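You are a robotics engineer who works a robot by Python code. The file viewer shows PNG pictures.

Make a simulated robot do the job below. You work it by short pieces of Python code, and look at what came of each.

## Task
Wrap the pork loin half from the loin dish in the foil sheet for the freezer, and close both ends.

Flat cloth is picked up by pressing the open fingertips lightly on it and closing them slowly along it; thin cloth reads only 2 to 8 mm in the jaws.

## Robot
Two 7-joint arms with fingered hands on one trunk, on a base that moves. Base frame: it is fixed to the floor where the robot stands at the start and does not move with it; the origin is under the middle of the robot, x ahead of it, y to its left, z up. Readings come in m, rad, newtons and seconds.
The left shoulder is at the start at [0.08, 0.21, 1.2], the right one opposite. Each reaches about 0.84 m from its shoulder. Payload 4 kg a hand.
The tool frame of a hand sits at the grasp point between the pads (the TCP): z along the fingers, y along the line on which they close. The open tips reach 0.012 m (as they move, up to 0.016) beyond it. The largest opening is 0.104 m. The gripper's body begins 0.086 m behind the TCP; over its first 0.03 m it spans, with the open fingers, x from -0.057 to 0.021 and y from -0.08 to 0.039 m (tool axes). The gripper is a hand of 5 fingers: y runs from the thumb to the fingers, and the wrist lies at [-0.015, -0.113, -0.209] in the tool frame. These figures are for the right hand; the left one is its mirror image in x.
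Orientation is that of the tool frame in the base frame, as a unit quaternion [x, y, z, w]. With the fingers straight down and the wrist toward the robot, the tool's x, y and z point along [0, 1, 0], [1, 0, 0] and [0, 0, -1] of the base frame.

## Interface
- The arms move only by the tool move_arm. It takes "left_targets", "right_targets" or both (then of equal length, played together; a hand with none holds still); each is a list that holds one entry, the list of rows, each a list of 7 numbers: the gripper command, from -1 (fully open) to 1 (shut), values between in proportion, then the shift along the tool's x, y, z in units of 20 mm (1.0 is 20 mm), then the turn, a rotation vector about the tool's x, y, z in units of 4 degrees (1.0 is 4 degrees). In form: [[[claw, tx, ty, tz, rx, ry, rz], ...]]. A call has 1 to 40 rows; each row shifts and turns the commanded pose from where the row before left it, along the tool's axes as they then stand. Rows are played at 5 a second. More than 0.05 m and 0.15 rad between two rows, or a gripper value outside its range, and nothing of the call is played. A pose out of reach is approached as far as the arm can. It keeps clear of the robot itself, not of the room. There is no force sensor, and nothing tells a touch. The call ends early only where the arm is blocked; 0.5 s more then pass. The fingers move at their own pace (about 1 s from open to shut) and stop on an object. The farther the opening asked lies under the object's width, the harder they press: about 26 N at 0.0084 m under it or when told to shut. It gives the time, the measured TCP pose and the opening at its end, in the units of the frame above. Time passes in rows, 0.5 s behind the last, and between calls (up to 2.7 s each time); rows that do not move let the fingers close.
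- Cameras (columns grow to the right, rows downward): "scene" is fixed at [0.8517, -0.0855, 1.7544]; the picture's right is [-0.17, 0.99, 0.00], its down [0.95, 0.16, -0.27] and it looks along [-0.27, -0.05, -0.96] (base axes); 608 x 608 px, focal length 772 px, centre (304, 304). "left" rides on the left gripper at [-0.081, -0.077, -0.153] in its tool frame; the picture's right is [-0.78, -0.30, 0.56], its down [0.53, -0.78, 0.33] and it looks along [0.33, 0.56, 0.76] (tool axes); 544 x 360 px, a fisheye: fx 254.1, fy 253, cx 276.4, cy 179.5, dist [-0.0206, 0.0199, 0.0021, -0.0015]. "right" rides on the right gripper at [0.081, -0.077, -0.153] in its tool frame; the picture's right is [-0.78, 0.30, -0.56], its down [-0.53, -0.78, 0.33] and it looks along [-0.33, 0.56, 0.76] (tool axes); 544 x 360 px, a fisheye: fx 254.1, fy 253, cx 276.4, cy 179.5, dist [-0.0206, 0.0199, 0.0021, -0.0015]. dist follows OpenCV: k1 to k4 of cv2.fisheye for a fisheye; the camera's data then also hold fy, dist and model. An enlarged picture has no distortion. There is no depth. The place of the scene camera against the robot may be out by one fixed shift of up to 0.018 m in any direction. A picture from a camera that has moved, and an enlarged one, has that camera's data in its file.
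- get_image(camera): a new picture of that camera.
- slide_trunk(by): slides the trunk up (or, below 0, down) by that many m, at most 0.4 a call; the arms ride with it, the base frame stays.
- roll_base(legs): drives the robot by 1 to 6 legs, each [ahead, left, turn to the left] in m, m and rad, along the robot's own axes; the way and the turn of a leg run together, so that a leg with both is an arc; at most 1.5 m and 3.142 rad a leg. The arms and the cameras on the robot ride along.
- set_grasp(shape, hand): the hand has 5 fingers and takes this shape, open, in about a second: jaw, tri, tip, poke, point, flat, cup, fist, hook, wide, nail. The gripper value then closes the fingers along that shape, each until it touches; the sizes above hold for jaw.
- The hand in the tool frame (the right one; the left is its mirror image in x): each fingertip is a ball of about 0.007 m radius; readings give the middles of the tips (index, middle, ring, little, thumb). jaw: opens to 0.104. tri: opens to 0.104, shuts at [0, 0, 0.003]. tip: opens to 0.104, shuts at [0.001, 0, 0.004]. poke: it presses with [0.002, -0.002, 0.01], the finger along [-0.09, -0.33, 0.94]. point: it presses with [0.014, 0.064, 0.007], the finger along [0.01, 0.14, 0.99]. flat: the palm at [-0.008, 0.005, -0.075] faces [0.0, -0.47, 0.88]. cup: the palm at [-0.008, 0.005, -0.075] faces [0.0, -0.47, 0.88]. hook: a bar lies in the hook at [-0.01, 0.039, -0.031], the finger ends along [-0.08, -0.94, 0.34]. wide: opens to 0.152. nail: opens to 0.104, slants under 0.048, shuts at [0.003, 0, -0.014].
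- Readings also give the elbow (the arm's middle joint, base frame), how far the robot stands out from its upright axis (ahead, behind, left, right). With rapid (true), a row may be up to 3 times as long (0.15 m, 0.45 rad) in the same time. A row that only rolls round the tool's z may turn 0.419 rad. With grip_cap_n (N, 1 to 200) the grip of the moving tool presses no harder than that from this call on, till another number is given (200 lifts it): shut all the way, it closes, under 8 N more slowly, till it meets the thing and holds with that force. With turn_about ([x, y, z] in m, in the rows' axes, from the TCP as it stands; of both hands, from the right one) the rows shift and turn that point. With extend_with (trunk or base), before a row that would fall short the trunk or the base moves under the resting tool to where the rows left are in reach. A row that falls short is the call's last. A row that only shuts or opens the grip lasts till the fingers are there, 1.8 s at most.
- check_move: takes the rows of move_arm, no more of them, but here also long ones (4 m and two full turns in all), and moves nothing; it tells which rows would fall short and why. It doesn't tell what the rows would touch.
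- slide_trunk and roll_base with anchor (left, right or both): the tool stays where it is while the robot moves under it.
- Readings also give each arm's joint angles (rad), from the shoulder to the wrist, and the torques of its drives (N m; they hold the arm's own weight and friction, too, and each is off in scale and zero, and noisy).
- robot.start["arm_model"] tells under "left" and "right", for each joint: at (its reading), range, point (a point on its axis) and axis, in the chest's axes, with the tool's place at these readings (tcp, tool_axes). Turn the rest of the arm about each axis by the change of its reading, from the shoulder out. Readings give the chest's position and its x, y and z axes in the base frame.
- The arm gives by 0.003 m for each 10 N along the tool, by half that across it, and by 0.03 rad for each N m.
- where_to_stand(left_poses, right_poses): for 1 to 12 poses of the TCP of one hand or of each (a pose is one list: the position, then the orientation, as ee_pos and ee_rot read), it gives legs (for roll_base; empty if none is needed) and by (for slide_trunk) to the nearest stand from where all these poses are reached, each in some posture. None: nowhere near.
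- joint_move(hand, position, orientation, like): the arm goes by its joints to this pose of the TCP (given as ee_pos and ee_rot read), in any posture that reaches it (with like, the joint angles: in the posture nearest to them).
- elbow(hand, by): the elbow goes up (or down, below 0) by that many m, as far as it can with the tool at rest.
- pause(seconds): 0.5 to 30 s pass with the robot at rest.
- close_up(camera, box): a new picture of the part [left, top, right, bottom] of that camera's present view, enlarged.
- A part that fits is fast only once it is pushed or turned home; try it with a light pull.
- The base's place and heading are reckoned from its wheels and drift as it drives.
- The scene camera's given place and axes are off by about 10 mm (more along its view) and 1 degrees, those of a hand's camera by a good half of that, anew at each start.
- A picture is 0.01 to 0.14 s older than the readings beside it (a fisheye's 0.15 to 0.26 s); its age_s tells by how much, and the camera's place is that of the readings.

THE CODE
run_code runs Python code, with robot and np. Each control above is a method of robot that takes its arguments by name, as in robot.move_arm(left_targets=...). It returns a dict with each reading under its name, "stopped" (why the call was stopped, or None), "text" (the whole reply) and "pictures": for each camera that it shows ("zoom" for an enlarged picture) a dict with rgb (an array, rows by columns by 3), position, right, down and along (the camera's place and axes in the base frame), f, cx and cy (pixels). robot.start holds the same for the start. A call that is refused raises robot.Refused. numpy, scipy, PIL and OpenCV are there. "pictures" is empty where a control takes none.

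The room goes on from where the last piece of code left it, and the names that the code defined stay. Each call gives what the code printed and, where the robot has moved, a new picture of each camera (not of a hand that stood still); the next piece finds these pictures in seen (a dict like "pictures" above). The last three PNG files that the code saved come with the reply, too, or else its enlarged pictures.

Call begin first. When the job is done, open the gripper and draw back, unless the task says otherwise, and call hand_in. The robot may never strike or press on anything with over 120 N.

Request:
begin()

```text
The code runs in /workdir/runs/start0.
t: 0.0
left_ee_pos: [0.5245, 0.1262, 1.1299]
left_ee_rot: [0.707, 0.707, 0.0, -0.001]
left_gripper_width: 0.1036
left_shape: jaw
left_fingertips: [[-0.006, 0.0574, 0.0029], [0.0107, 0.0589, 0.0038], [0.0278, 0.0601, 0.0004], [0.0438, 0.0564, -0.0192], [0.0, -0.0595, 0.0011]]
left_joint angles: [-0.614, 1.211, 0.511, 1.71, -0.702, -2.016, -0.333]
left_joint torques: [0.59, 11.98, -3.27, 2.84, 0.27, 0.8, -0.04]
left_elbow: [0.3015, 0.0457, 1.0818]
right_ee_pos: [0.475, -0.3411, 1.1198]
right_ee_rot: [0.707, 0.707, 0.0, -0.001]
right_gripper_width: 0.1037
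right_shape: jaw
right_fingertips: [[0.0062, 0.0581, 0.0021], [-0.0112, 0.0589, 0.0041], [-0.0282, 0.0584, -0.0006], [-0.0427, 0.0563, -0.0182], [-0.0002, -0.059, 0.0023]]
right_joint angles: [0.902, 1.159, -0.501, 1.806, 0.876, -2.014, 0.213]
right_joint torques: [0.18, 12.47, 3.09, -0.33, -0.27, 0.79, 0.09]
right_elbow: [0.2401, -0.4257, 1.0657]
trunk travel left (down, up): [-0.575, 0.265]
robot x, y, heading: [0.0015, 0.0013, -0.002]
stands out: [0.602, 0.27, 0.299, 0.497]
chest position: [0.0037, -0.0015, 1.1991]
chest axes: [[1.0, 0.0, -0.0027], [0.0, 1.0, 0.0012], [0.0027, -0.0012, 1.0]]
at 0 s; pictures: scene, right, left
```

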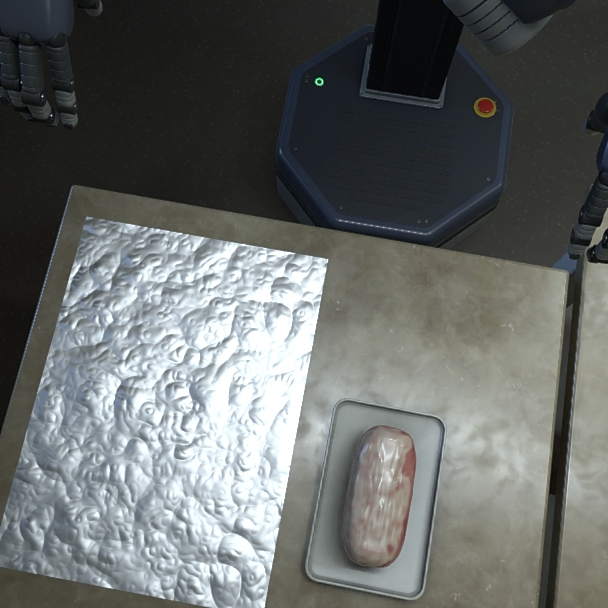

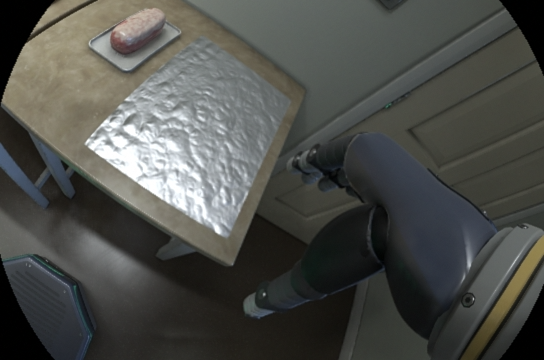

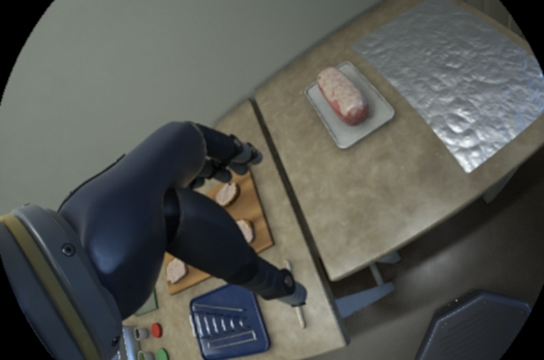

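```python
import numpy as np, cv2
from PIL import Image
np.set_printoptions(precision=4, suppress=True, linewidth=160)
print(robot.start.keys())
for k,p in robot.start['pictures'].items():
    print(k, {a:(b if a!='rgb' else b.shape) for a,b in p.items()})
print(robot.start['arm_model'])
r=robot.close_up(camera='scene', box=[280,370,480,608])
print(r['text'])
r=robot.close_up(camera='scene', box=[0,170,340,608])
print(r['text'])
```

```text
dict_keys(['stopped', 'text', 't', 'left_ee_pos', 'left_ee_rot', 'left_gripper_width', 'left_shape', 'left_fingertips', 'left_joint angles', 'left_joint torques', 'left_elbow', 'right_ee_pos', 'right_ee_rot', 'right_gripper_width', 'right_shape', 'right_fingertips', 'right_joint angles', 'right_joint torques', 'right_elbow', 'trunk travel left (down, up)', 'robot x, y, heading', 'stands out', 'chest position', 'chest axes', 'pictures', 'arm_model'])
scene {'position': array([ 0.8517, -0.0855,  1.7544]), 'right': array([-0.1679,  0.9858,  0.    ]), 'down': array([ 0.9492,  0.1617, -0.27  ]), 'along': array([-0.2661, -0.0453, -0.9629]), 'f': 771.8, 'cx': 304.0, 'cy': 304.0, 'age_s': 0.084, 'rgb': (608, 608, 3)}
right {'position': array([ 0.399 , -0.2594,  1.272 ]), 'right': array([ 0.296 , -0.7767,  0.556 ]), 'down': array([-0.7771, -0.5343, -0.3326]), 'along': array([ 0.5554, -0.3337, -0.7617]), 'f': 254.1, 'cx': 276.4, 'cy': 179.5, 'fy': 253.0, 'dist': array([-0.0206,  0.0199,  0.0021, -0.0015]), 'model': 'fisheye', 'age_s': 0.167, 'rgb': (360, 544, 3)}
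left {'position': array([0.4483, 0.0444, 1.2828]), 'right': array([-0.2954, -0.7757, -0.5578]), 'down': array([-0.7765,  0.535 , -0.3328]), 'along': array([ 0.5566,  0.3347, -0.7603]), 'f': 254.1, 'cx': 276.4, 'cy': 179.5, 'fy': 253.0, 'dist': array([-0.0206,  0.0199,  0.0021, -0.0015]), 'model': 'fisheye', 'age_s': 0.194, 'rgb': (360, 544, 3)}
{'left': {'at': [-0.61418, 1.21056, 0.51068, 1.71025, -0.7018, -2.01516, -0.33249], 'range': [[-1.8675, 1.8675], [-1.15192, 2.16421], [-2.56563, 2.56563], [0.03491, 2.56563], [-2.86234, 2.86234], [-2.00713, 2.00713], [-3.00197, 3.00197]], 'point': [[0.0766, 0.2116, 0.07], [0.0767, 0.2115, 0.0], [0.1457, 0.1629, -0.0314], [0.2958, 0.0451, -0.1213], [0.3194, 0.0836, -0.0342], [0.4049, 0.144, 0.1409], [0.4473, 0.1439, 0.0852]], 'axis': [[-0.0027, 0.0012, 1.0], [-0.5764, -0.8172, -0.0006], [-0.7657, 0.5398, 0.3498], [-0.3633, -0.8117, 0.4574], [-0.4192, -0.296, -0.8583], [0.2598, -0.9449, 0.199], [-0.6053, 0.0013, 0.796]], 'slides': [False, False, False, False, False, False, False], 'tcp': [0.5193, 0.1286, -0.0678], 'tool_axes': [[0.0001, 1.0, -0.0015], [1.0, -0.0001, 0.0043], [0.0043, -0.0015, -1.0]]}, 'right': {'at': [0.90146, 1.15977, -0.50108, 1.80607, 0.87668, -2.01463, 0.21206], 'range': [[-1.8675, 1.8675], [-1.15192, 2.16421], [-2.56563, 2.56563], [0.03491, 2.56563], [-2.86234, 2.86234], [-2.00713, 2.00713], [-3.00197, 3.00197]], 'point': [[0.0766, -0.2084, 0.0706], [0.0767, -0.2085, 0.0006], [0.128, -0.2733, -0.0352], [0.2359, -0.4248, -0.1347], [0.2645, -0.3926, -0.0466], [0.3549, -0.3536, 0.1321], [0.3972, -0.3537, 0.0763]], 'axis': [[0.0027, -0.0012, -1.0], [-0.7842, -0.6205, -0.0014], [0.5698, -0.7194, -0.3972], [-0.5699, -0.6942, 0.4397], [0.4429, 0.1912, 0.876], [0.1673, -0.9775, 0.1288], [0.6053, -0.0012, -0.796]], 'slides':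 [False, False, False, False, False, False, False], 'tcp': [0.4693, -0.3389, -0.0767], 'tool_axes': [[0.0002, 1.0, -0.0014], [1.0, -0.0002, 0.0044], [0.0044, -0.0014, -1.0]]}}
2.55 times; it has an f, cx and cy of its own
1.39 times; it has an f, cx and cy of its own
at 0 s; pictures: 002_zoom.png, 003_zoom.png
```

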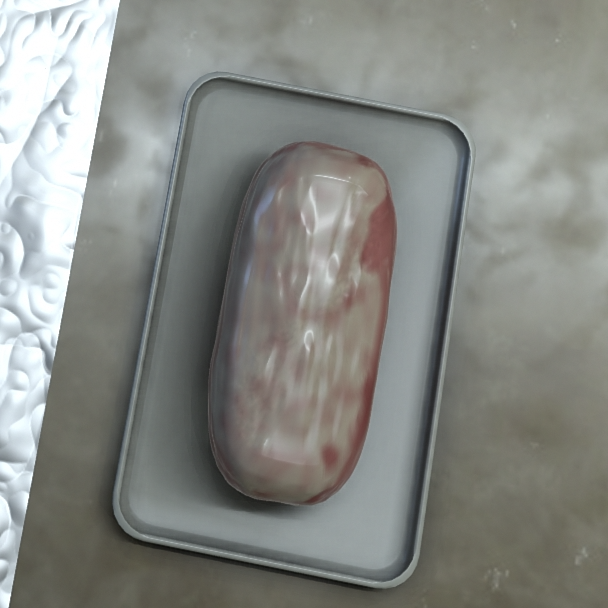

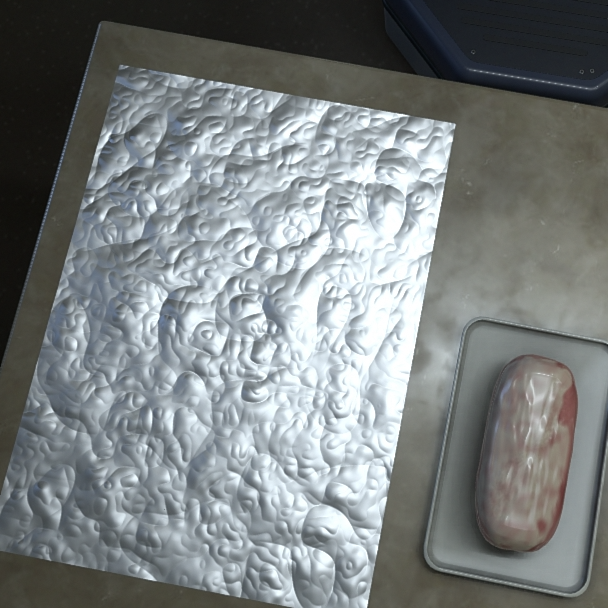

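```python
from scipy.spatial.transform import Rotation as Rot
def ray(p,u,v):
    if p.get('model')=='fisheye':
        K=np.array([[p['f'],0,p['cx']],[0,p['fy'],p['cy']],[0,0,1.]])
        x=(u-p['cx'])/p['f']; y=(v-p['cy'])/p['fy']
        td=np.hypot(x,y); th=td; k=p['dist']
        for _ in range(20):
            f=th*(1+k[0]*th**2+k[1]*th**4+k[2]*th**6+k[3]*th**8)-td
            df=1+3*k[0]*th**2+5*k[1]*th**4+7*k[2]*th**6+9*k[3]*th**8
            th-=f/df
        d=np.array([x/max(td,1e-9)*np.sin(th),y/max(td,1e-9)*np.sin(th),np.cos(th)])
    else:
        d=np.array([(u-p['cx'])/p['f'],(v-p['cy'])/p['f'],1.])
    w=d[0]*np.array(p['right'])+d[1]*np.array(p['down'])+d[2]*np.array(p['along'])
    return np.array(p['position']), w/np.linalg.norm(w)
def proj(p,X):
    d=np.array(X)-p['position']; x,y,z=d@p['right'],d@p['down'],d@p['along']
    if p.get('model')=='fisheye':
        r=np.hypot(x,y); th=np.arctan2(r,z); k=p['dist']
        td=th*(1+k[0]*th**2+k[1]*th**4+k[2]*th**6+k[3]*th**8)
        return np.array([p['cx']+p['f']*td*x/r,p['cy']+p['fy']*td*y/r])
    return np.array([p['cx']+p['f']*x/z,p['cy']+p['f']*y/z])
def onz(p,u,v,z):
    o,d=ray(p,u,v); return o+d*(z-o[2])/d[2]
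def tri(obs):
    A=np.zeros((3,3));b=np.zeros(3)
    rs=[ray(*o) for o in obs]
    for o,d in rs:
        M=np.eye(3)-np.outer(d,d);A+=M;b+=M@o
    X=np.linalg.solve(A,b)
    return X,[round(float(np.linalg.norm(np.cross(X-o,d))),4) for o,d in rs]
P0=robot.start['pictures']
S,Rr,L=P0['scene'],P0['right'],P0['left']
def big(p,name,box=None,s=3):
    im=Image.fromarray(p['rgb'].astype(np.uint8))
    if box: im=im.crop(box)
    im=im.resize((int(im.width*s),int(im.height*s)),Image.LANCZOS); im.save(name)
big(Rr,'r.png',(0,0,330,300),3.5); big(L,'l.png',(272,0,544,300),3.5)
print(tri([(S,328,259),(Rr,85,144),(L,470,171)]))
print(tri([(S,86,217),(Rr,227,238)]))
print(tri([(S,73,185),(Rr,233,265)]))
print(tri([(S,573,271),(L,331,279)]))
print(tri([(S,0,566),(Rr,292,98)]))
```

```text
(array([ 0.5425, -0.0996,  0.8641]), [0.0088, 0.0096, 0.0059])
(array([ 0.5373, -0.4049,  0.8528]), [0.0106, 0.0106])
(array([ 0.4971, -0.4348,  0.8492]), [0.009, 0.009])
(array([0.512 , 0.1903, 0.873 ]), [0.0056, 0.0056])
(array([ 0.9546, -0.4   ,  0.8644]), [0.0048, 0.0048])
at 0 s; pictures: r.png, l.png
```

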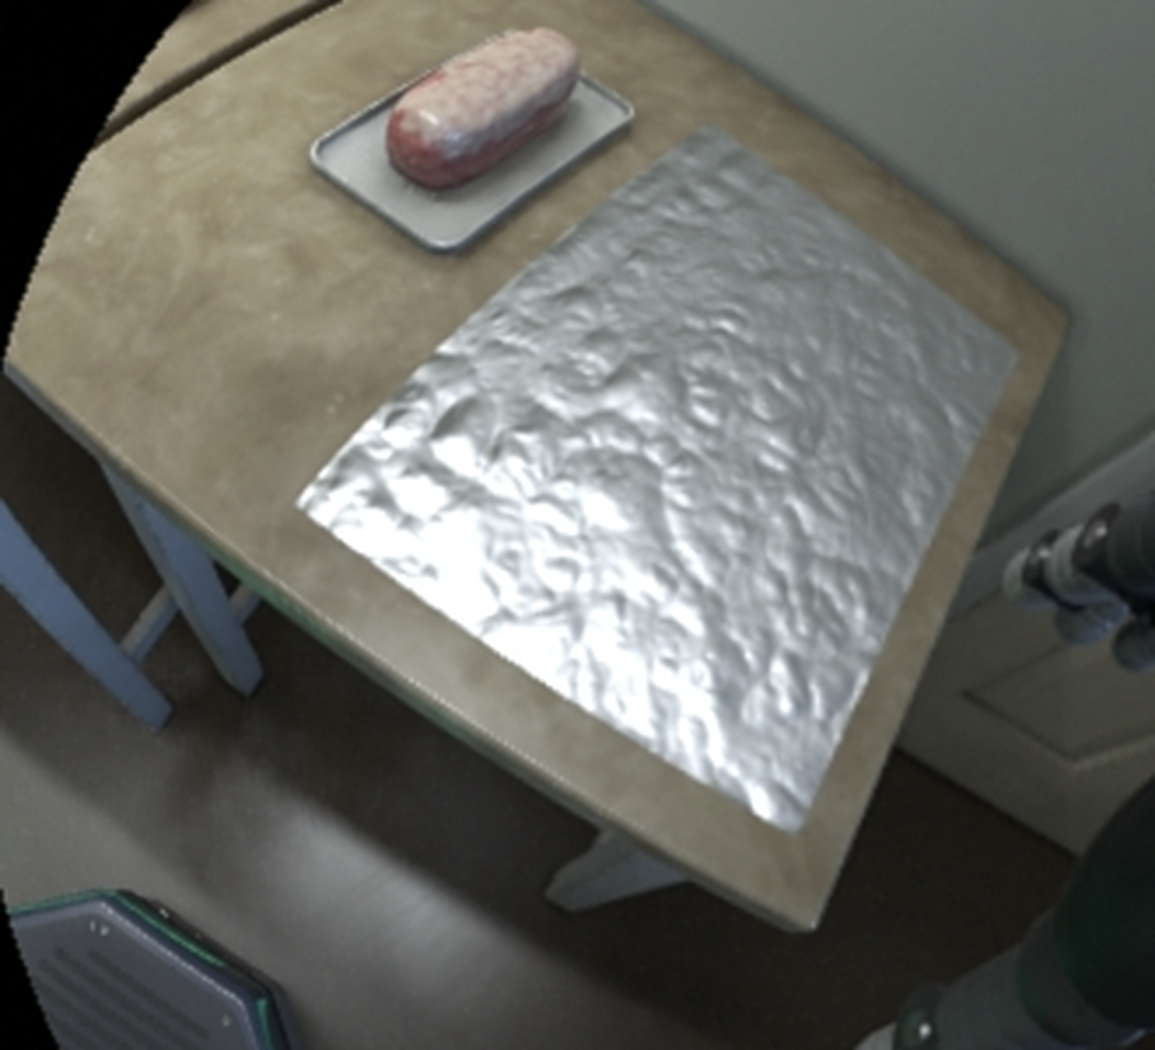

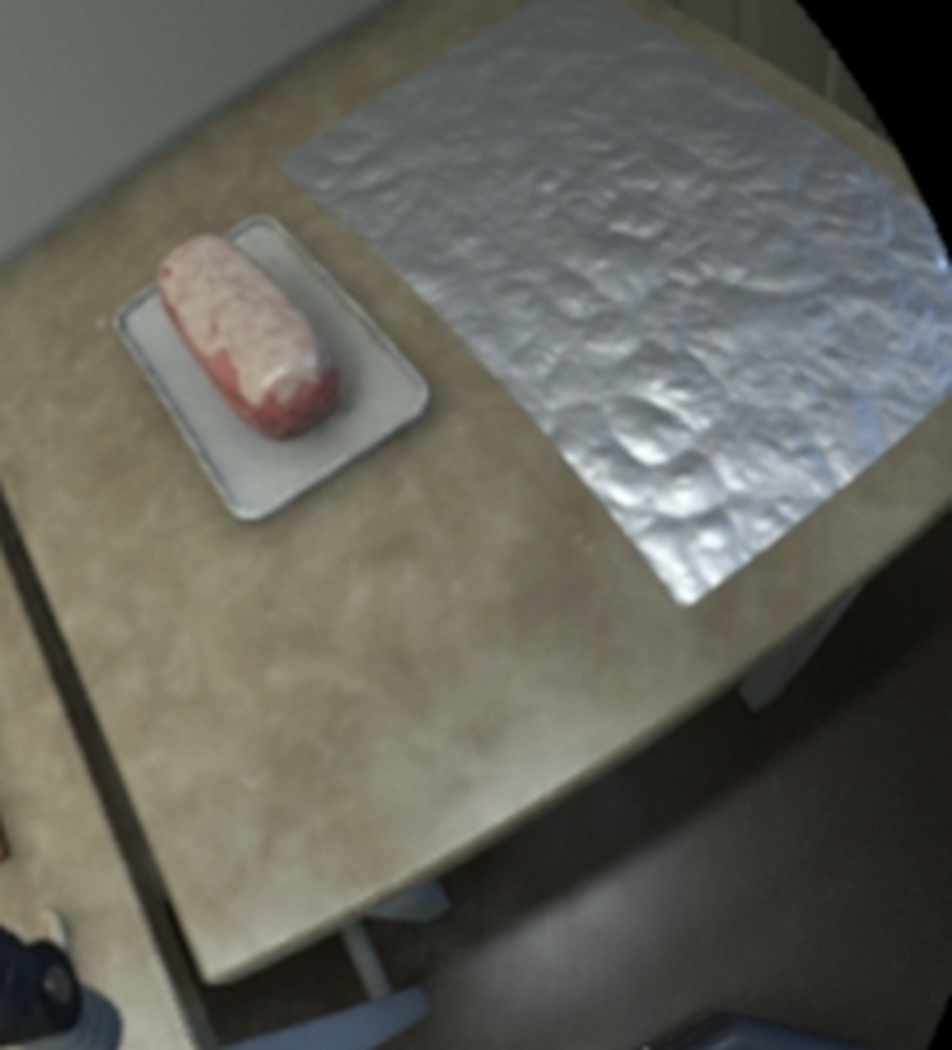

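```python
big(Rr,'r.png',None,2.5); big(L,'l.png',None,2.5)
for n,(u,v) in dict(wall_r1=(346,358),wall_r2=(356,290),door1=(258,214),door2=(308,245),leg1=(160,258),leg2=(70,196),leg3=(45,206)).items():
    print(n,onz(Rr,u,v,0))
for zt in (0.85,0.86,0.87):
    print(zt)
    for n,(u,v) in dict(nl=(85,144),nr=(227,238),fr=(292,100),fl=(200,36),tab_fr=(306,91),tab_nr=(233,265)).items():
        print('  R',n,onz(Rr,u,v,zt))
    for n,(u,v) in dict(nl=(272+686/3.5,605/3.5),fl=(272+279/3.5,163/3.5)).items():
        print('  L',n,onz(L,u,v,zt))
    for n,(u,v) in dict(nl=(328,259),nr=(86,217),fr=(-3,566)).items():
        print('  S',n,onz(S,u,v,zt))
```

```text
wall_r1 [ 0.3518 -1.8401  0.    ]
wall_r2 [ 0.888  -1.7678  0.    ]
door1 [ 1.0393 -0.7851  0.    ]
door2 [ 1.0293 -1.1992  0.    ]
leg1 [ 0.5439 -0.3911  0.    ]
leg2 [0.5587 0.1528 0.    ]
leg3 [0.4433 0.2358 0.    ]
0.85
  R nl [ 0.5398 -0.0877  0.85  ]
  R nr [ 0.5364 -0.3946  0.85  ]
  R fr [ 0.9643 -0.4021  0.85  ]
  R fl [ 0.9535 -0.0901  0.85  ]
  R tab_fr [ 1.0469 -0.431   0.85  ]
  R tab_nr [ 0.496  -0.4248  0.85  ]
  L nl [ 0.5508 -0.097   0.85  ]
  L fl [ 0.9824 -0.1014  0.85  ]
  S nl [ 0.5398 -0.1085  0.85  ]
  S nr [ 0.5358 -0.4172  0.85  ]
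  S fr [ 0.9571 -0.4136  0.85  ]
0.86
  R nl [ 0.5364 -0.0917  0.86  ]
  R nr [ 0.5331 -0.3914  0.86  ]
  R fr [ 0.9509 -0.3987  0.86  ]
  R fl [ 0.9404 -0.0942  0.86  ]
  R tab_fr [ 1.0315 -0.427   0.86  ]
  R tab_nr [ 0.4937 -0.4209  0.86  ]
  L nl [ 0.5484 -0.0937  0.86  ]
  L fl [ 0.9701 -0.0981  0.86  ]
  S nl [ 0.5432 -0.1082  0.86  ]
  S nr [ 0.5393 -0.4135  0.86  ]
  S fr [ 0.9559 -0.4099  0.86  ]
0.87
  R nl [ 0.5331 -0.0958  0.87  ]
  R nr [ 0.5299 -0.3882  0.87  ]
  R fr [ 0.9375 -0.3954  0.87  ]
  R fl [ 0.9272 -0.0982  0.87  ]
  R tab_fr [ 1.0162 -0.4229  0.87  ]
  R tab_nr [ 0.4915 -0.417   0.87  ]
  L nl [ 0.5461 -0.0904  0.87  ]
  L fl [ 0.9578 -0.0947  0.87  ]
  S nl [ 0.5467 -0.108   0.87  ]
  S nr [ 0.5428 -0.4098  0.87  ]
  S fr [ 0.9548 -0.4063  0.87  ]
at 0 s; pictures: r.png, l.png
```

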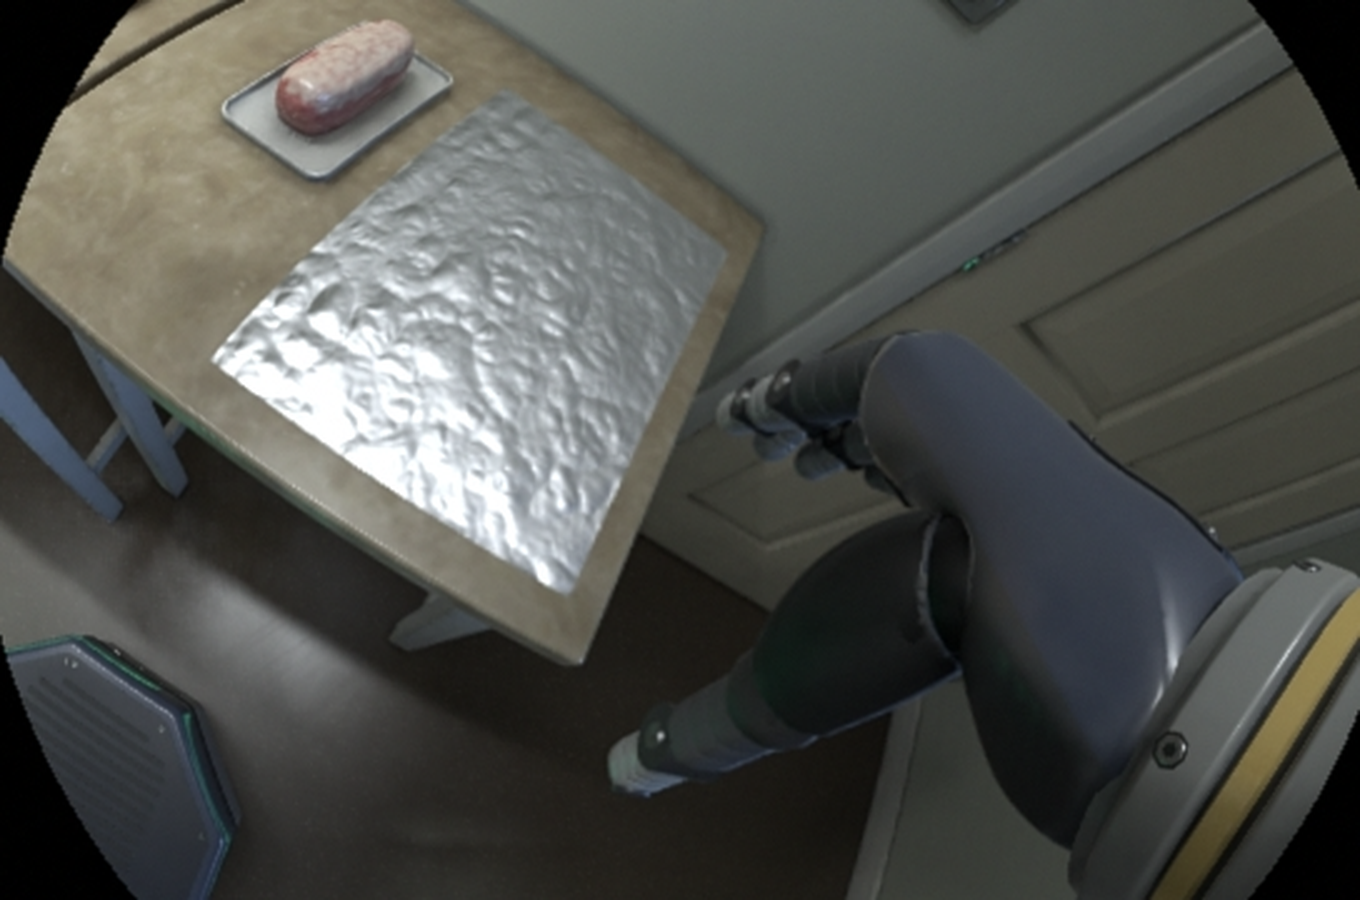

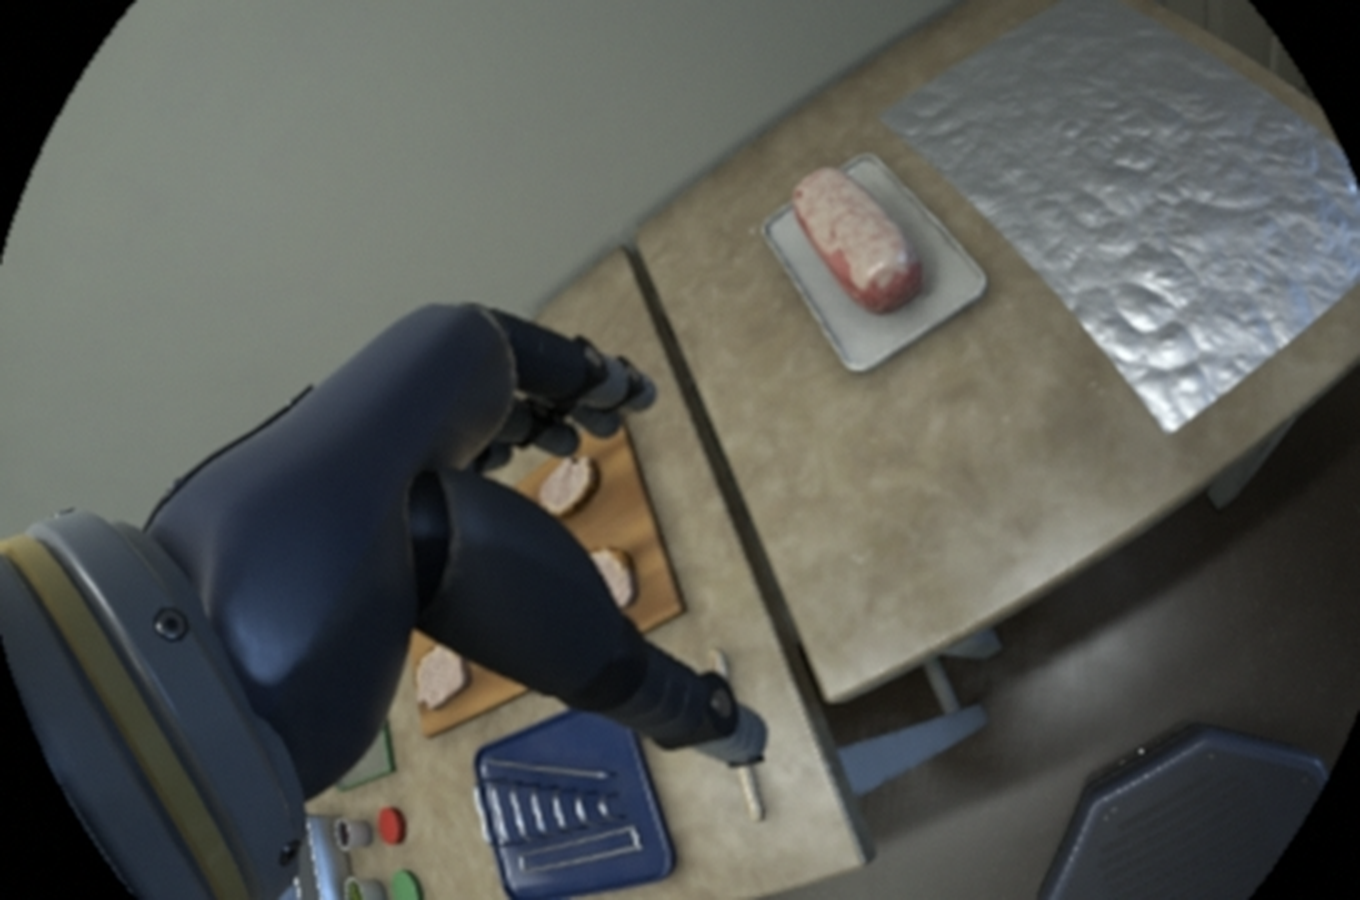

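```python
from scipy.optimize import least_squares
AM=robot.start['arm_model']
def fk(h,q,full=False):
    m=AM[h]; R=np.eye(3); t=np.zeros(3); pts=[]
    for i in range(7):
        a=np.array(m['axis'][i]); a/=np.linalg.norm(a); p=np.array(m['point'][i])
        pts.append(R@p+t)
        Ri=Rot.from_rotvec(a*(q[i]-m['at'][i])).as_matrix()
        t=R@(p-Ri@p)+t; R=R@Ri
    P=R@np.array(m['tcp'])+t; Rt=R@np.array(m['tool_axes']).T
    return (P,Rt,pts) if full else (P,Rt)
def ik(h,P,R,chest,q0=None,tries=6):
    m=AM[h]; lo,hi=np.array(m['range']).T; best=None
    rng=np.random.default_rng(0)
    for k in range(tries):
        q=np.clip(np.array(m['at'] if q0 is None else q0)+(rng.normal(size=7)*0.7 if k else 0),lo+.02,hi-.02)
        def f(q):
            p,r=fk(h,q)
            mid=(q-(lo+hi)/2)/((hi-lo)/2)
            return np.r_[(p+chest-P)*10,Rot.from_matrix(r@R.T).as_rotvec(),0.02*mid**3]
        s=least_squares(f,q,bounds=(lo,hi),max_nfev=60)
        if best is None or s.cost<best.cost: best=s
        if best.cost<1e-4: break
    return best.x, np.linalg.norm(best.fun[:6])
R0=np.array([[0,1,0],[1,0,0],[0,0,-1.]]).T
def ori(yaw=0,pitch=0,roll=0):
    # yaw about vertical; pitch>0: fingers tip toward tool +y (wrist lower); roll about tool y
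    return Rot.from_euler('z',yaw,degrees=True).as_matrix()@R0@Rot.from_euler('x',-pitch,degrees=True).as_matrix()@Rot.from_euler('y',roll,degrees=True).as_matrix()
print(ori(0,30))
for chest in ([0.15,-0.22,1.25],[0.2,-0.22,1.35]):
  chest=np.array(chest); print(chest)
  for h,P,yaw in [('left',[.85,.02,.89],-90),('left',[.75,-.25,.89],-90),('left',[.75,-.11,.86],-90),('left',[.83,-.39,.86],-90),('right',[.75,-.39,.86],90),('right',[.67,-.11,.86],90),('right',[.83,-.11,.86],90),('right',[.93,-.25,.86],90),('right',[.93,-.25,.86],0),('right',[.55,-.25,.86],0),('right',[.55,-.25,.86],90)]:
    q,e=ik(h,np.array(P),ori(yaw),chest,tries=3)
    print(h,P,yaw,q.round(2),round(e,3),(fk(h,q,True)[2][3]+chest).round(2))
```

```text
[[ 0.     0.866  0.5  ]
 [ 1.     0.     0.   ]
 [ 0.     0.5   -0.866]]
[ 0.15 -0.22  1.25]
left [0.85, 0.02, 0.89] -90 [ 0.22  1.31 -0.28  0.03  0.91 -1.26 -1.91] 0.282 [0.5  0.06 1.15]
left [0.75, -0.25, 0.89] -90 [-0.09  1.1  -0.62  0.48  1.17 -1.3  -1.31] 0.0 [ 0.49 -0.02  1.1 ]
left [0.75, -0.11, 0.86] -90 [ 0.12  0.99 -0.35  0.54  0.94 -1.48 -1.56] 0.0 [0.47 0.03 1.07]
left [0.83, -0.39, 0.86] -90 [-0.45  1.22 -0.15  0.03  0.88 -0.68 -1.48] 0.447 [ 0.48 -0.12  1.13]
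right [0.75, -0.39, 0.86] 90 [ 0.35  1.11 -1.01  0.48  1.54 -1.4  -1.63] 0.0 [ 0.47 -0.54  1.11]
right [0.67, -0.11, 0.86] 90 [-0.05  0.97 -1.01  0.82  1.3  -1.11 -0.99] 0.0 [ 0.47 -0.43  1.07]
right [0.83, -0.11, 0.86] 90 [-0.36  1.24  0.83  0.03 -0.1  -0.84 -1.55] 0.333 [ 0.48 -0.32  1.14]
right [0.93, -0.25, 0.86] 90 [-0.15  1.23  0.94  0.03 -0.17 -0.72 -1.8 ] 0.635 [ 0.5  -0.37  1.14]
right [0.93, -0.25, 0.86] 0 [-0.28  1.22  0.58  0.03 -0.88 -0.46  0.48] 0.218 [ 0.49 -0.34  1.13]
right [0.55, -0.25, 0.86] 0 [ 0.08  0.04 -0.77  1.88 -0.37 -1.4   0.66] 0.0 [ 0.23 -0.44  0.95]
right [0.55, -0.25, 0.86] 90 [ 0.75  0.73 -1.46  1.6   1.21 -1.23 -0.87] 0.0 [ 0.36 -0.58  1.03]
[ 0.2  -0.22  1.35]
left [0.85, 0.02, 0.89] -90 [ 0.23  1.14 -0.27  0.03  0.91 -1.18 -2.02] 0.224 [0.53 0.06 1.21]
left [0.75, -0.25, 0.89] -90 [-0.31  0.82  0.16  0.58  0.54 -1.3  -1.5 ] 0.001 [ 0.47 -0.07  1.13]
left [0.75, -0.11, 0.86] -90 [ 0.14  0.77 -0.36  0.58  0.92 -1.34 -1.67] 0.0 [0.47 0.03 1.12]
left [0.83, -0.39, 0.86] -90 [-0.49  1.06 -0.12  0.03  0.94 -0.55 -1.6 ] 0.442 [ 0.5  -0.12  1.19]
right [0.75, -0.39, 0.86] 90 [ 0.41  0.89 -0.99  0.53  1.43 -1.27 -1.73] 0.0 [ 0.48 -0.53  1.15]
right [0.67, -0.11, 0.86] 90 [-0.1   0.73 -0.89  0.8   1.14 -0.98 -1.1 ] 0.0 [ 0.47 -0.43  1.12]
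right [0.83, -0.11, 0.86] 90 [-0.4   1.07  0.81  0.03 -0.   -0.72 -1.66] 0.313 [ 0.51 -0.32  1.2 ]
right [0.93, -0.25, 0.86] 90 [-0.17  1.08  0.93  0.03 -0.09 -0.64 -1.91] 0.601 [ 0.53 -0.37  1.2 ]
right [0.93, -0.25, 0.86] 0 [-0.3   1.04  0.5   0.03 -0.94 -0.34  0.65] 0.2 [ 0.51 -0.35  1.19]
right [0.55, -0.25, 0.86] 0 [ 0.27 -0.3  -0.82  1.71 -0.6  -0.97  0.67] 0.0 [ 0.18 -0.42  1.07]
right [0.55, -0.25, 0.86] 90 [ 0.73  0.09 -1.03  1.52  0.7  -1.39 -1.33] 0.0 [ 0.28 -0.45  1.05]
at 0 s; pictures: none, as the robot has not moved
```

```python
from scipy.spatial.transform import Slerp
ST={'r':robot.start}; CMD={}; G={'left':-1.,'right':-1.}
def meas(h,r=None):
    r=r or ST['r']; return np.array(r[h+'_ee_pos']), Rot.from_quat(r[h+'_ee_rot']).as_matrix()
def sync(hs=('left','right')):
    for h in hs: CMD[h]=meas(h)
def upd(r,resync=()):
    ST['r']=r
    if r.get('stopped'): print('STOPPED:',r['stopped'])
    sync(resync); return r
def show(hs=('left','right')):
    r=ST['r']
    for h in hs:
        P,R=meas(h); 
        print(h,'P',P,'err',(P-CMD[h][0])*1000,'rot',np.degrees(Rot.from_matrix(R@CMD[h][1].T).as_rotvec()).round(1),'w',r[h+'_gripper_width'],'q',np.round(r[h+'_joint angles'],2),'elb',np.round(r[h+'_elbow'],2))
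def tips(h,r=None):
    r=r or ST['r']; P,R=meas(h,r); return P+np.array(r[h+'_fingertips'])@R.T
def interp(A,B,n):
    sl=Slerp([0,1],Rot.from_matrix([A[1],B[1]]))
    return [(A[0]+(B[0]-A[0])*s,sl(s).as_matrix(),A[2]+(B[2]-A[2])*s) for s in np.arange(1,n+1)/n]
def nsteps(A,B,v,w):
    return int(max(1,np.ceil(np.linalg.norm(B[0]-A[0])/v-1e-6),np.ceil(Rot.from_matrix(A[1].T@B[1]).magnitude()/w-1e-6)))
def torows(A,seq):
    rows=[];P,R=A[0],A[1]
    for p,r,g in seq:
        rows.append([float(np.clip(g,-1,1))]+list(map(float,R.T@(p-P)/0.02))+list(map(float,np.degrees(Rot.from_matrix(R.T@r).as_rotvec())/4)))
        P,R=p,r
    return rows
def play(seqs,**kw):
    n=len(next(iter(seqs.values())))
    for i in range(0,n,40):
        a={h+'_targets':[torows(CMD[h],s[i:i+40])] for h,s in seqs.items()}
        r=robot.move_arm(**a,**kw); upd(r)
        for h,s in seqs.items():
            l=s[i:i+40][-1]; CMD[h]=(l[0],l[1]); G[h]=l[2]
        if r.get('stopped'):
            print(r['text'][:600]); sync(seqs.keys()); return r
    return r
def fill(A,w):
    w=list(w)+[None]*3
    return (A[0] if w[0] is None else np.array(w[0],float),A[1] if w[1] is None else w[1],A[2] if w[2] is None else w[2])
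def plan(ways,v=0.03,w=0.12,nmin=1):
    hs=list(ways); cur={h:(CMD[h][0],CMD[h][1],G[h]) for h in hs}; seqs={h:[] for h in hs}
    for k in range(len(ways[hs[0]])):
        nx={h:fill(cur[h],ways[h][k]) for h in hs}
        n=max([nmin]+[nsteps(cur[h],nx[h],v,w) for h in hs])
        for h in hs: seqs[h]+=interp(cur[h],nx[h],n)
        cur=nx
    return seqs
def go(h,*ways,v=0.03,w=0.12,nmin=1,**kw):
    return play(plan({h:ways},v,w,nmin),**kw)
def go2(l,r,v=0.03,w=0.12,nmin=1,**kw):
    return play(plan({'left':l,'right':r},v,w,nmin),**kw)
def chk(h,*ways):
    s=plan({h:ways},0.045,0.14)[h]
    if len(s)>40: s=plan({h:ways},0.1,0.3)[h]
    print(robot.check_move(**{h+'_targets':[torows(CMD[h],s)]})['text'])
def gw(width): return float(np.clip(1-2*width/0.104,-1,1))
sync()
r=upd(robot.roll_base(legs=[[0.23,-0.21,0]]),('left','right')); print(r['text'])
```

```text
t: 2.5
left_ee_pos: [0.7592, -0.0818, 1.1297]
left_ee_rot: [0.706, 0.708, 0.0, -0.003]
left_gripper_width: 0.1034
left_shape: jaw
left_fingertips: [[-0.006, 0.0574, 0.0029], [0.0107, 0.0589, 0.0038], [0.0278, 0.0601, 0.0004], [0.0438, 0.0564, -0.0192], [0.0, -0.0595, 0.0011]]
left_joint angles: [-0.614, 1.211, 0.51, 1.707, -0.703, -2.016, -0.332]
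left_joint torques: [0.91, 12.12, -2.99, 2.84, 0.22, 0.69, -0.09]
left_elbow: [0.5286, -0.1602, 1.0801]
right_ee_pos: [0.7102, -0.5486, 1.1203]
right_ee_rot: [0.706, 0.709, 0.001, -0.002]
right_gripper_width: 0.1037
right_shape: jaw
right_fingertips: [[0.0062, 0.0581, 0.0021], [-0.0112, 0.0589, 0.0041], [-0.0282, 0.0584, -0.0006], [-0.0427, 0.0563, -0.0182], [-0.0002, -0.059, 0.0023]]
right_joint angles: [0.901, 1.161, -0.501, 1.803, 0.878, -2.016, 0.211]
right_joint torques: [-0.33, 12.72, 3.02, -0.07, -0.19, 0.73, 0.13]
right_elbow: [0.4714, -0.6347, 1.0636]
trunk travel left (down, up): [-0.575, 0.265]
robot x, y, heading: [0.2335, -0.2063, 0.005]
stands out: [0.602, 0.27, 0.298, 0.498]
chest position: [0.238, -0.2093, 1.2007]
chest axes: [[1.0, 0.0033, -0.0033], [-0.0033, 1.0, 0.0019], [0.0033, -0.0019, 1.0]]
at 3 s; pictures: scene, right, left
```

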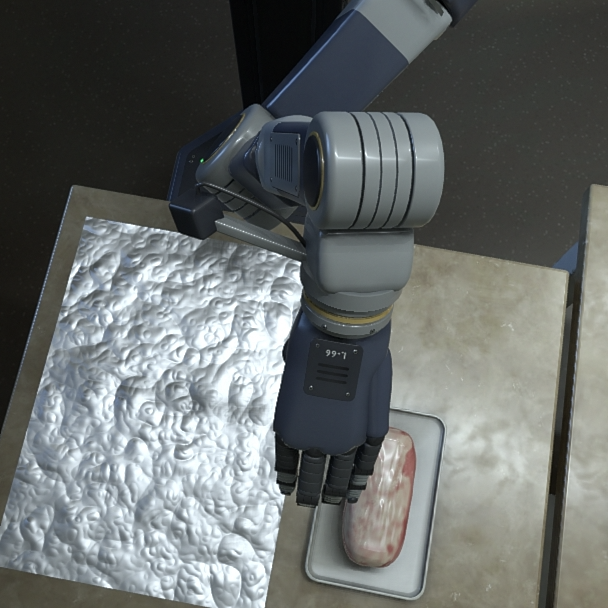

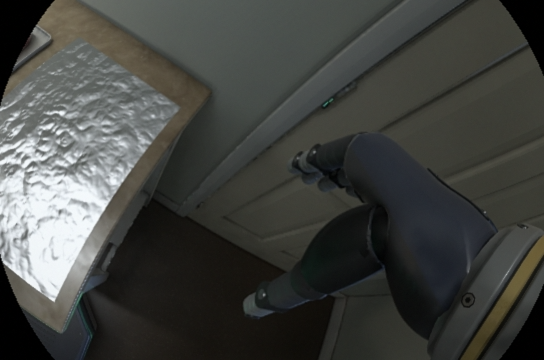

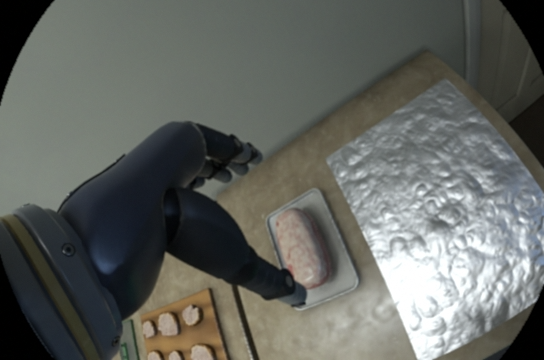

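```python
VIEWS=[dict(seen)]
def chest(): return np.array(ST['r']['chest position'])
for h,P,yaw in [('left',[.70,0.02,1.08],-60),('right',[.70,-0.45,1.08],60)]:
    q,e=ik(h,np.array(P),ori(yaw),chest(),q0=[0.3,1.0,-0.8,1.2,1.2,-1.5,-1.2]); print(h,q,e,fk(h,q,True)[2][3]+chest())
    chk(h,(P,ori(yaw)))
```

```text
left [ 1.1119  1.4642 -1.142   1.6667  1.8107 -1.4395 -0.4813] 0.00010528663012435917 [0.4303 0.2768 1.1606]
every row is in reach
left fingertips at the last pose, as now bent (base frame): [[0.721, -0.031, 1.077], [0.737, -0.023, 1.076], [0.752, -0.016, 1.08], [0.763, -0.005, 1.099], [0.668, 0.073, 1.078]]
right [ 1.1383  1.4614 -1.1409  1.6458  1.8267 -1.4527 -0.525 ] 0.00010752414472663074 [ 0.423  -0.6954  1.1608]
every row is in reach
right fingertips at the last pose, as now bent (base frame): [[0.722, -0.395, 1.077], [0.737, -0.403, 1.076], [0.752, -0.411, 1.08], [0.764, -0.421, 1.099], [0.668, -0.5, 1.078]]
at 3 s; pictures: scene
```

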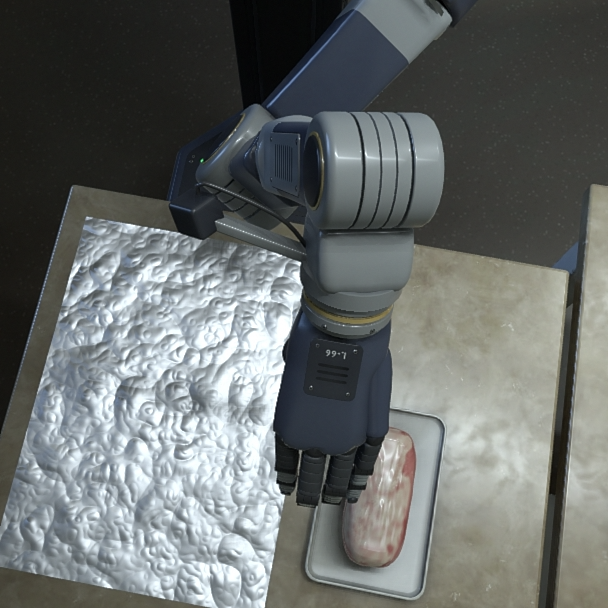

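```python
def jm(h,P,R,like=None):
    kw={} if like is None else {'like':[float(x) for x in like]}
    r=robot.joint_move(hand=h,position=[float(x) for x in P],orientation=Rot.from_matrix(R).as_quat().tolist(),**kw)
    upd(r); CMD[h]=(np.array(P,float),R); return r
jm('left',[.72,0.04,1.10],ori(-60),like=[1.0,1.4,-1.1,1.6,1.8,-1.45,-0.5])
go('right',([.70,-0.47,1.08],ori(60)))
show()
```

```text
left P [0.7199 0.0411 1.1007] err [-0.1  1.1  0.7] rot [-0.   0.1  0. ] w 0.1034 q [ 1.03  1.44 -1.    1.53  1.75 -1.58 -0.53] elb [0.45 0.26 1.15]
right P [ 0.6974 -0.4685  1.08  ] err [-2.6  1.5  0. ] rot [-0.3  0.2 -0. ] w 0.1037 q [ 1.02  1.24 -0.83  1.62  1.58 -1.76 -0.53] elb [ 0.45 -0.66  1.09]
at 10 s; pictures: scene, right, left
```

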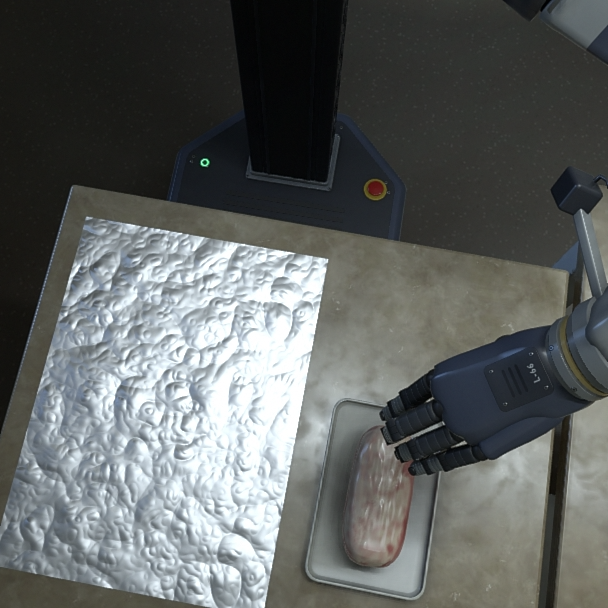

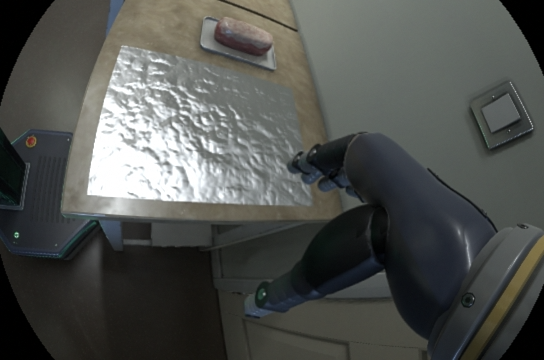

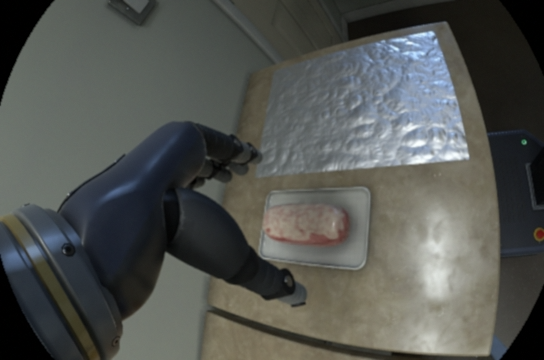

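```python
VIEWS.append(dict(seen))
def snap(*cams):
    robot.pause(seconds=0.5)
    return {c:robot.get_image(camera=c)['pictures'][c] for c in cams}
r=go2([([.80,0.0,1.02],ori(-40))],[([.78,-0.40,1.0],ori(40))])
print(r['pictures'].keys()); show()
VIEWS.append(snap('left','right'))
r=go2([([.74,-0.02,1.0],ori(-90))],[([.72,-0.40,0.98],ori(90))])
show()
VIEWS.append(snap('left','right'))
def mosaic(ps,name,cols=2,s=1.5):
    ims=[Image.fromarray(p['rgb'].astype(np.uint8)).resize((int(p['rgb'].shape[1]*s),int(p['rgb'].shape[0]*s)),Image.LANCZOS) for p in ps]
    w=max(i.width for i in ims);h=max(i.height for i in ims)
    M=Image.new('RGB',(w*cols,h*((len(ims)+cols-1)//cols)))
    for k,i in enumerate(ims): M.paste(i,((k%cols)*w,(k//cols)*h))
    M.save(name)
mosaic([VIEWS[2]['left'],VIEWS[2]['right']],'m.png',s=1)
```

```text
dict_keys([])
left P [ 0.7991 -0.0006  1.0203] err [-0.9 -0.6  0.3] rot [0.2 0.1 0.1] w 0.1034 q [ 0.87  1.34 -1.2   1.48  1.4  -1.28 -0.18] elb [0.48 0.24 1.13]
right P [ 0.7776 -0.3979  0.999 ] err [-2.4  2.1 -1. ] rot [-0.1  0.3 -0.2] w 0.1038 q [ 0.83  1.11 -1.02  1.6   1.17 -1.44 -0.17] elb [ 0.48 -0.62  1.05]
left P [ 0.7401 -0.0187  0.9994] err [ 0.1  1.3 -0.6] rot [-0.2 -0.  -0.2] w 0.1034 q [ 0.8   1.3  -1.16  1.32  1.78 -1.59 -1.08] elb [0.5  0.22 1.11]
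right P [ 0.7186 -0.3976  0.98  ] err [-1.4  2.4  0. ] rot [-0.1  0.   0.2] w 0.1038 q [ 0.81  1.11 -1.01  1.43  1.58 -1.71 -1.05] elb [ 0.48 -0.62  1.06]
at 14 s; pictures: scene, right, left, m.png
```

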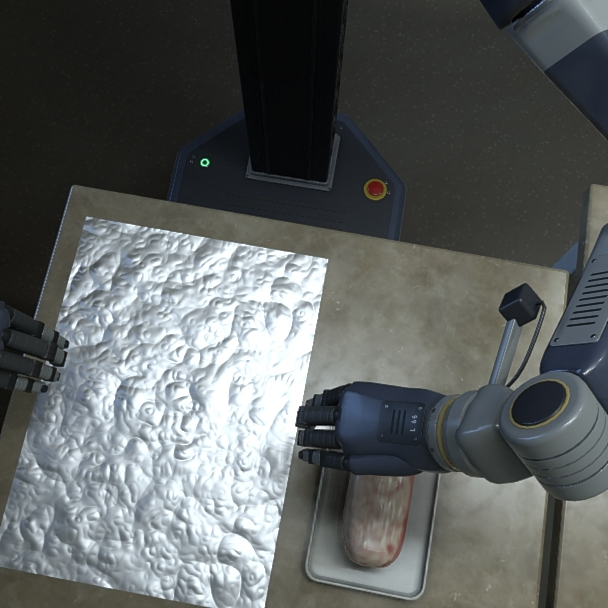

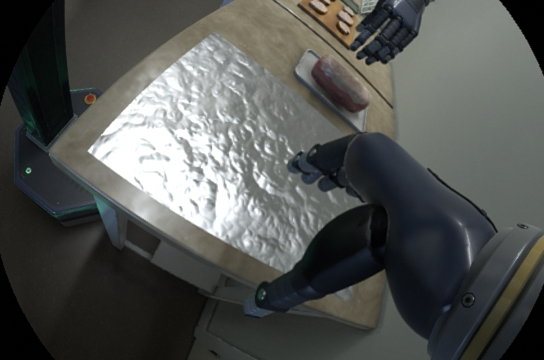

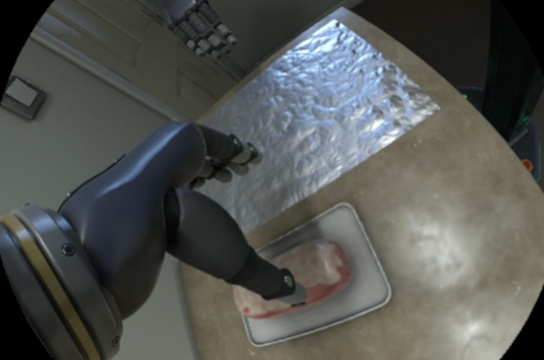

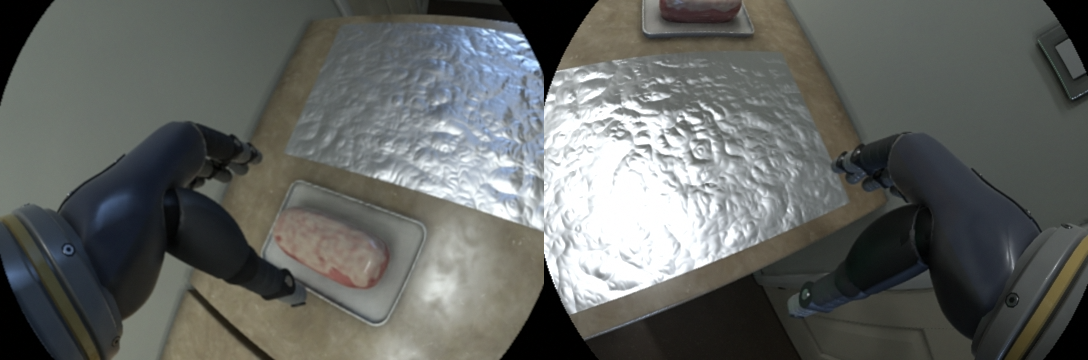

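```python
from PIL import ImageDraw
V=VIEWS
OBS=[(1,'right','nl',121,45),(1,'right','nr',87,194),(1,'right','fr',313,206),(1,'left','nl',469,158),(1,'left','nr',435,31),(1,'left','fr',275,68),(1,'left','fl',257,177),
(2,'left','fl',286,153),(2,'left','fr',341,26),(2,'right','fl',239,54),(2,'right','fr',304,204),
(3,'right','nl',213,33),(3,'right','nr',88,151),(3,'left','nl',441,108),(3,'left','nr',335,19),
(0,'right','fl',79,41),(0,'right','fr',180,107),(0,'right','nr',54,301),(0,'left','fl',326,159),(0,'left','fr',446,80),
(1,'scene','nl',328,259),(1,'scene','nr',86,217)]
def crops(items,name,h=10,s=9,cols=6):
    W=(2*h+1)*s; M=Image.new('RGB',(W*cols,W*((len(items)+cols-1)//cols)))
    for k,(p,u,v,lab) in enumerate(items):
        u0,v0=int(round(u)),int(round(v))
        im=Image.fromarray(p['rgb'].astype(np.uint8)).crop((u0-h,v0-h,u0+h+1,v0+h+1)).resize((W,W),Image.BICUBIC)
        d=ImageDraw.Draw(im); x=(u-u0+h+.5)*s;y=(v-v0+h+.5)*s
        d.ellipse((x-2,y-2,x+2,y+2),fill='red'); d.text((2,2),lab,fill='yellow'); d.rectangle((0,0,W-1,W-1),outline='black')
        M.paste(im,((k%cols)*W,(k//cols)*W))
    M.save(name)
crops([(V[i][c],u,v,f'{k}:{i}{c[0]}{n}') for k,(i,c,n,u,v) in enumerate(OBS)],'c.png')
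```

```text
at 14 s; pictures: c.png
```

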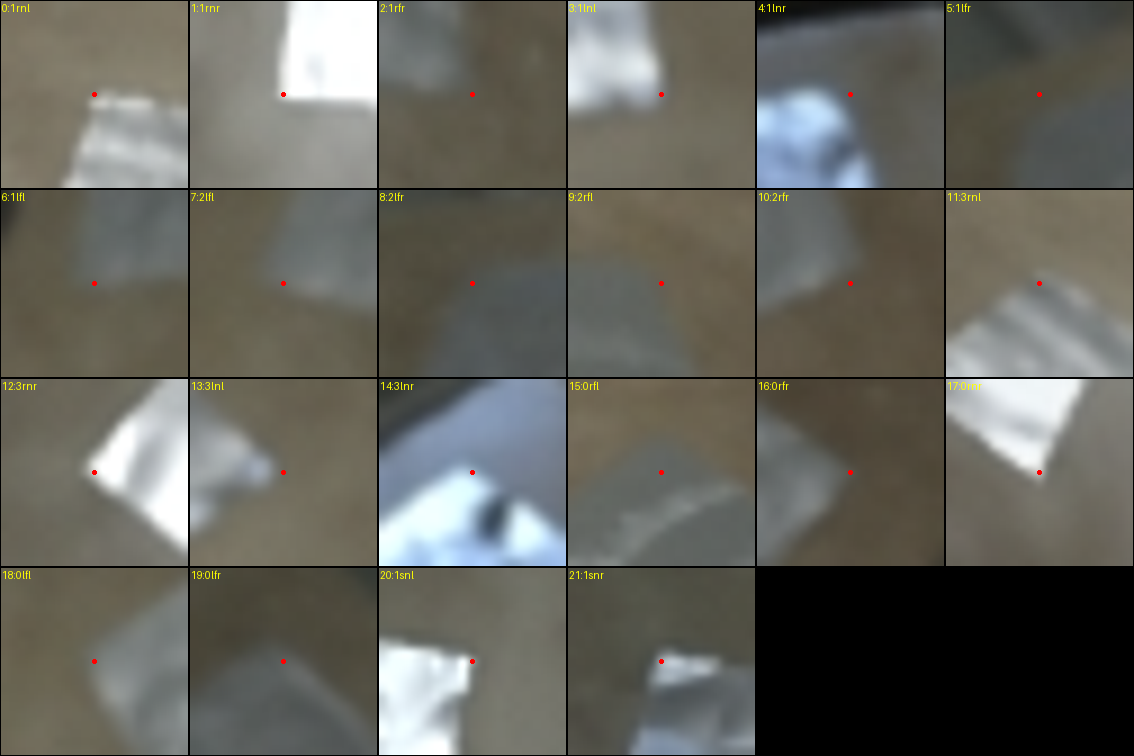

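```python
dl=[(0,0),(-.2,.4),(-.7,0),(.3,.6),(-1.7,-1.2),(-1,2),(-1,.8),(-2.7,-.7),(-.7,-1.2),(-1.4,-3.2),(1.7,-2),(0,-1.4),(-1,-.3),(-.5,0),(-.8,-.6),(-.2,-4.3),(0,.3),(0,.6),(-1,-.6),(-.7,-2.3),(0,-.3),(-.4,-.8)]
OB=[(i,c,n,u+d[0],v+d[1]) for (i,c,n,u,v),d in zip(OBS,dl)]
def corr(p,x):
    B=np.array([p['right'],p['down'],p['along']]).T
    q=dict(p); B2=B@Rot.from_rotvec(x[:3]).as_matrix()
    q['right'],q['down'],q['along']=B2.T; q['position']=np.array(p['position'])+B@x[3:6]; return q
def corners(s):
    cx,cy,z,a,Lx,Ly=s; Rz=Rot.from_euler('z',a).as_matrix()
    return {n:np.array([cx,cy,z])+Rz@np.array([sx*Lx/2,sy*Ly/2,0]) for n,sx,sy in [('nl',-1,1),('nr',-1,-1),('fl',1,1),('fr',1,-1)]}
def res(x):
    C=corners(x[:6]); o=[]
    for i,c,n,u,v in OB:
        if c=='scene': continue
        o+=list((proj(corr(V[i][c],x[6:12] if c=='left' else x[12:18]),C[n])-[u,v])/0.7)
    pr=np.array([.008]*3+[.004]*3)
    return np.r_[o,x[6:12]/pr,x[12:18]/pr]
s=least_squares(res,np.r_[.75,-.25,.86,0,.42,.3,np.zeros(12)])
print(s.x[:6],s.x[6:12],s.x[12:]); print((s.fun[:-12]*.7).round(1)); print(np.sqrt(np.diag(np.linalg.inv(s.jac.T@s.jac)))[:6])
CAL={'left':s.x[6:12],'right':s.x[12:18]}; SH=s.x[:6]; print(corners(SH))
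```

```text
[ 0.7389 -0.2421  0.864  -0.0127  0.4108  0.301 ] [-0.0094  0.0078  0.0129  0.0032  0.0029 -0.0037] [ 0.0009  0.0013  0.0052 -0.0007 -0.0002 -0.0003]
[ 0.3 -0.6 -0.3 -0.7  0.9 -0.8 -0.5  0.3  0.1  0.5 -0.   0.8 -0.6 -0.2  0.3  0.5  1.  -0.7 -0.8  1.6  0.1  0.2 -0.1  0.3 -0.2  0.6 -0.1 -0.6  0.3 -0.2 -0.2
 -0.4  0.4 -0.4 -0.1 -0.1 -0.2  0.6 -0.  -0.8]
[0.0007 0.0006 0.0031 0.0024 0.001  0.0011]
{'nl': array([ 0.5354, -0.089 ,  0.864 ]), 'nr': array([ 0.5316, -0.39  ,  0.864 ]), 'fl': array([ 0.9462, -0.0942,  0.864 ]), 'fr': array([ 0.9424, -0.3952,  0.864 ])}
at 14 s; pictures: none, as the robot has not moved
```

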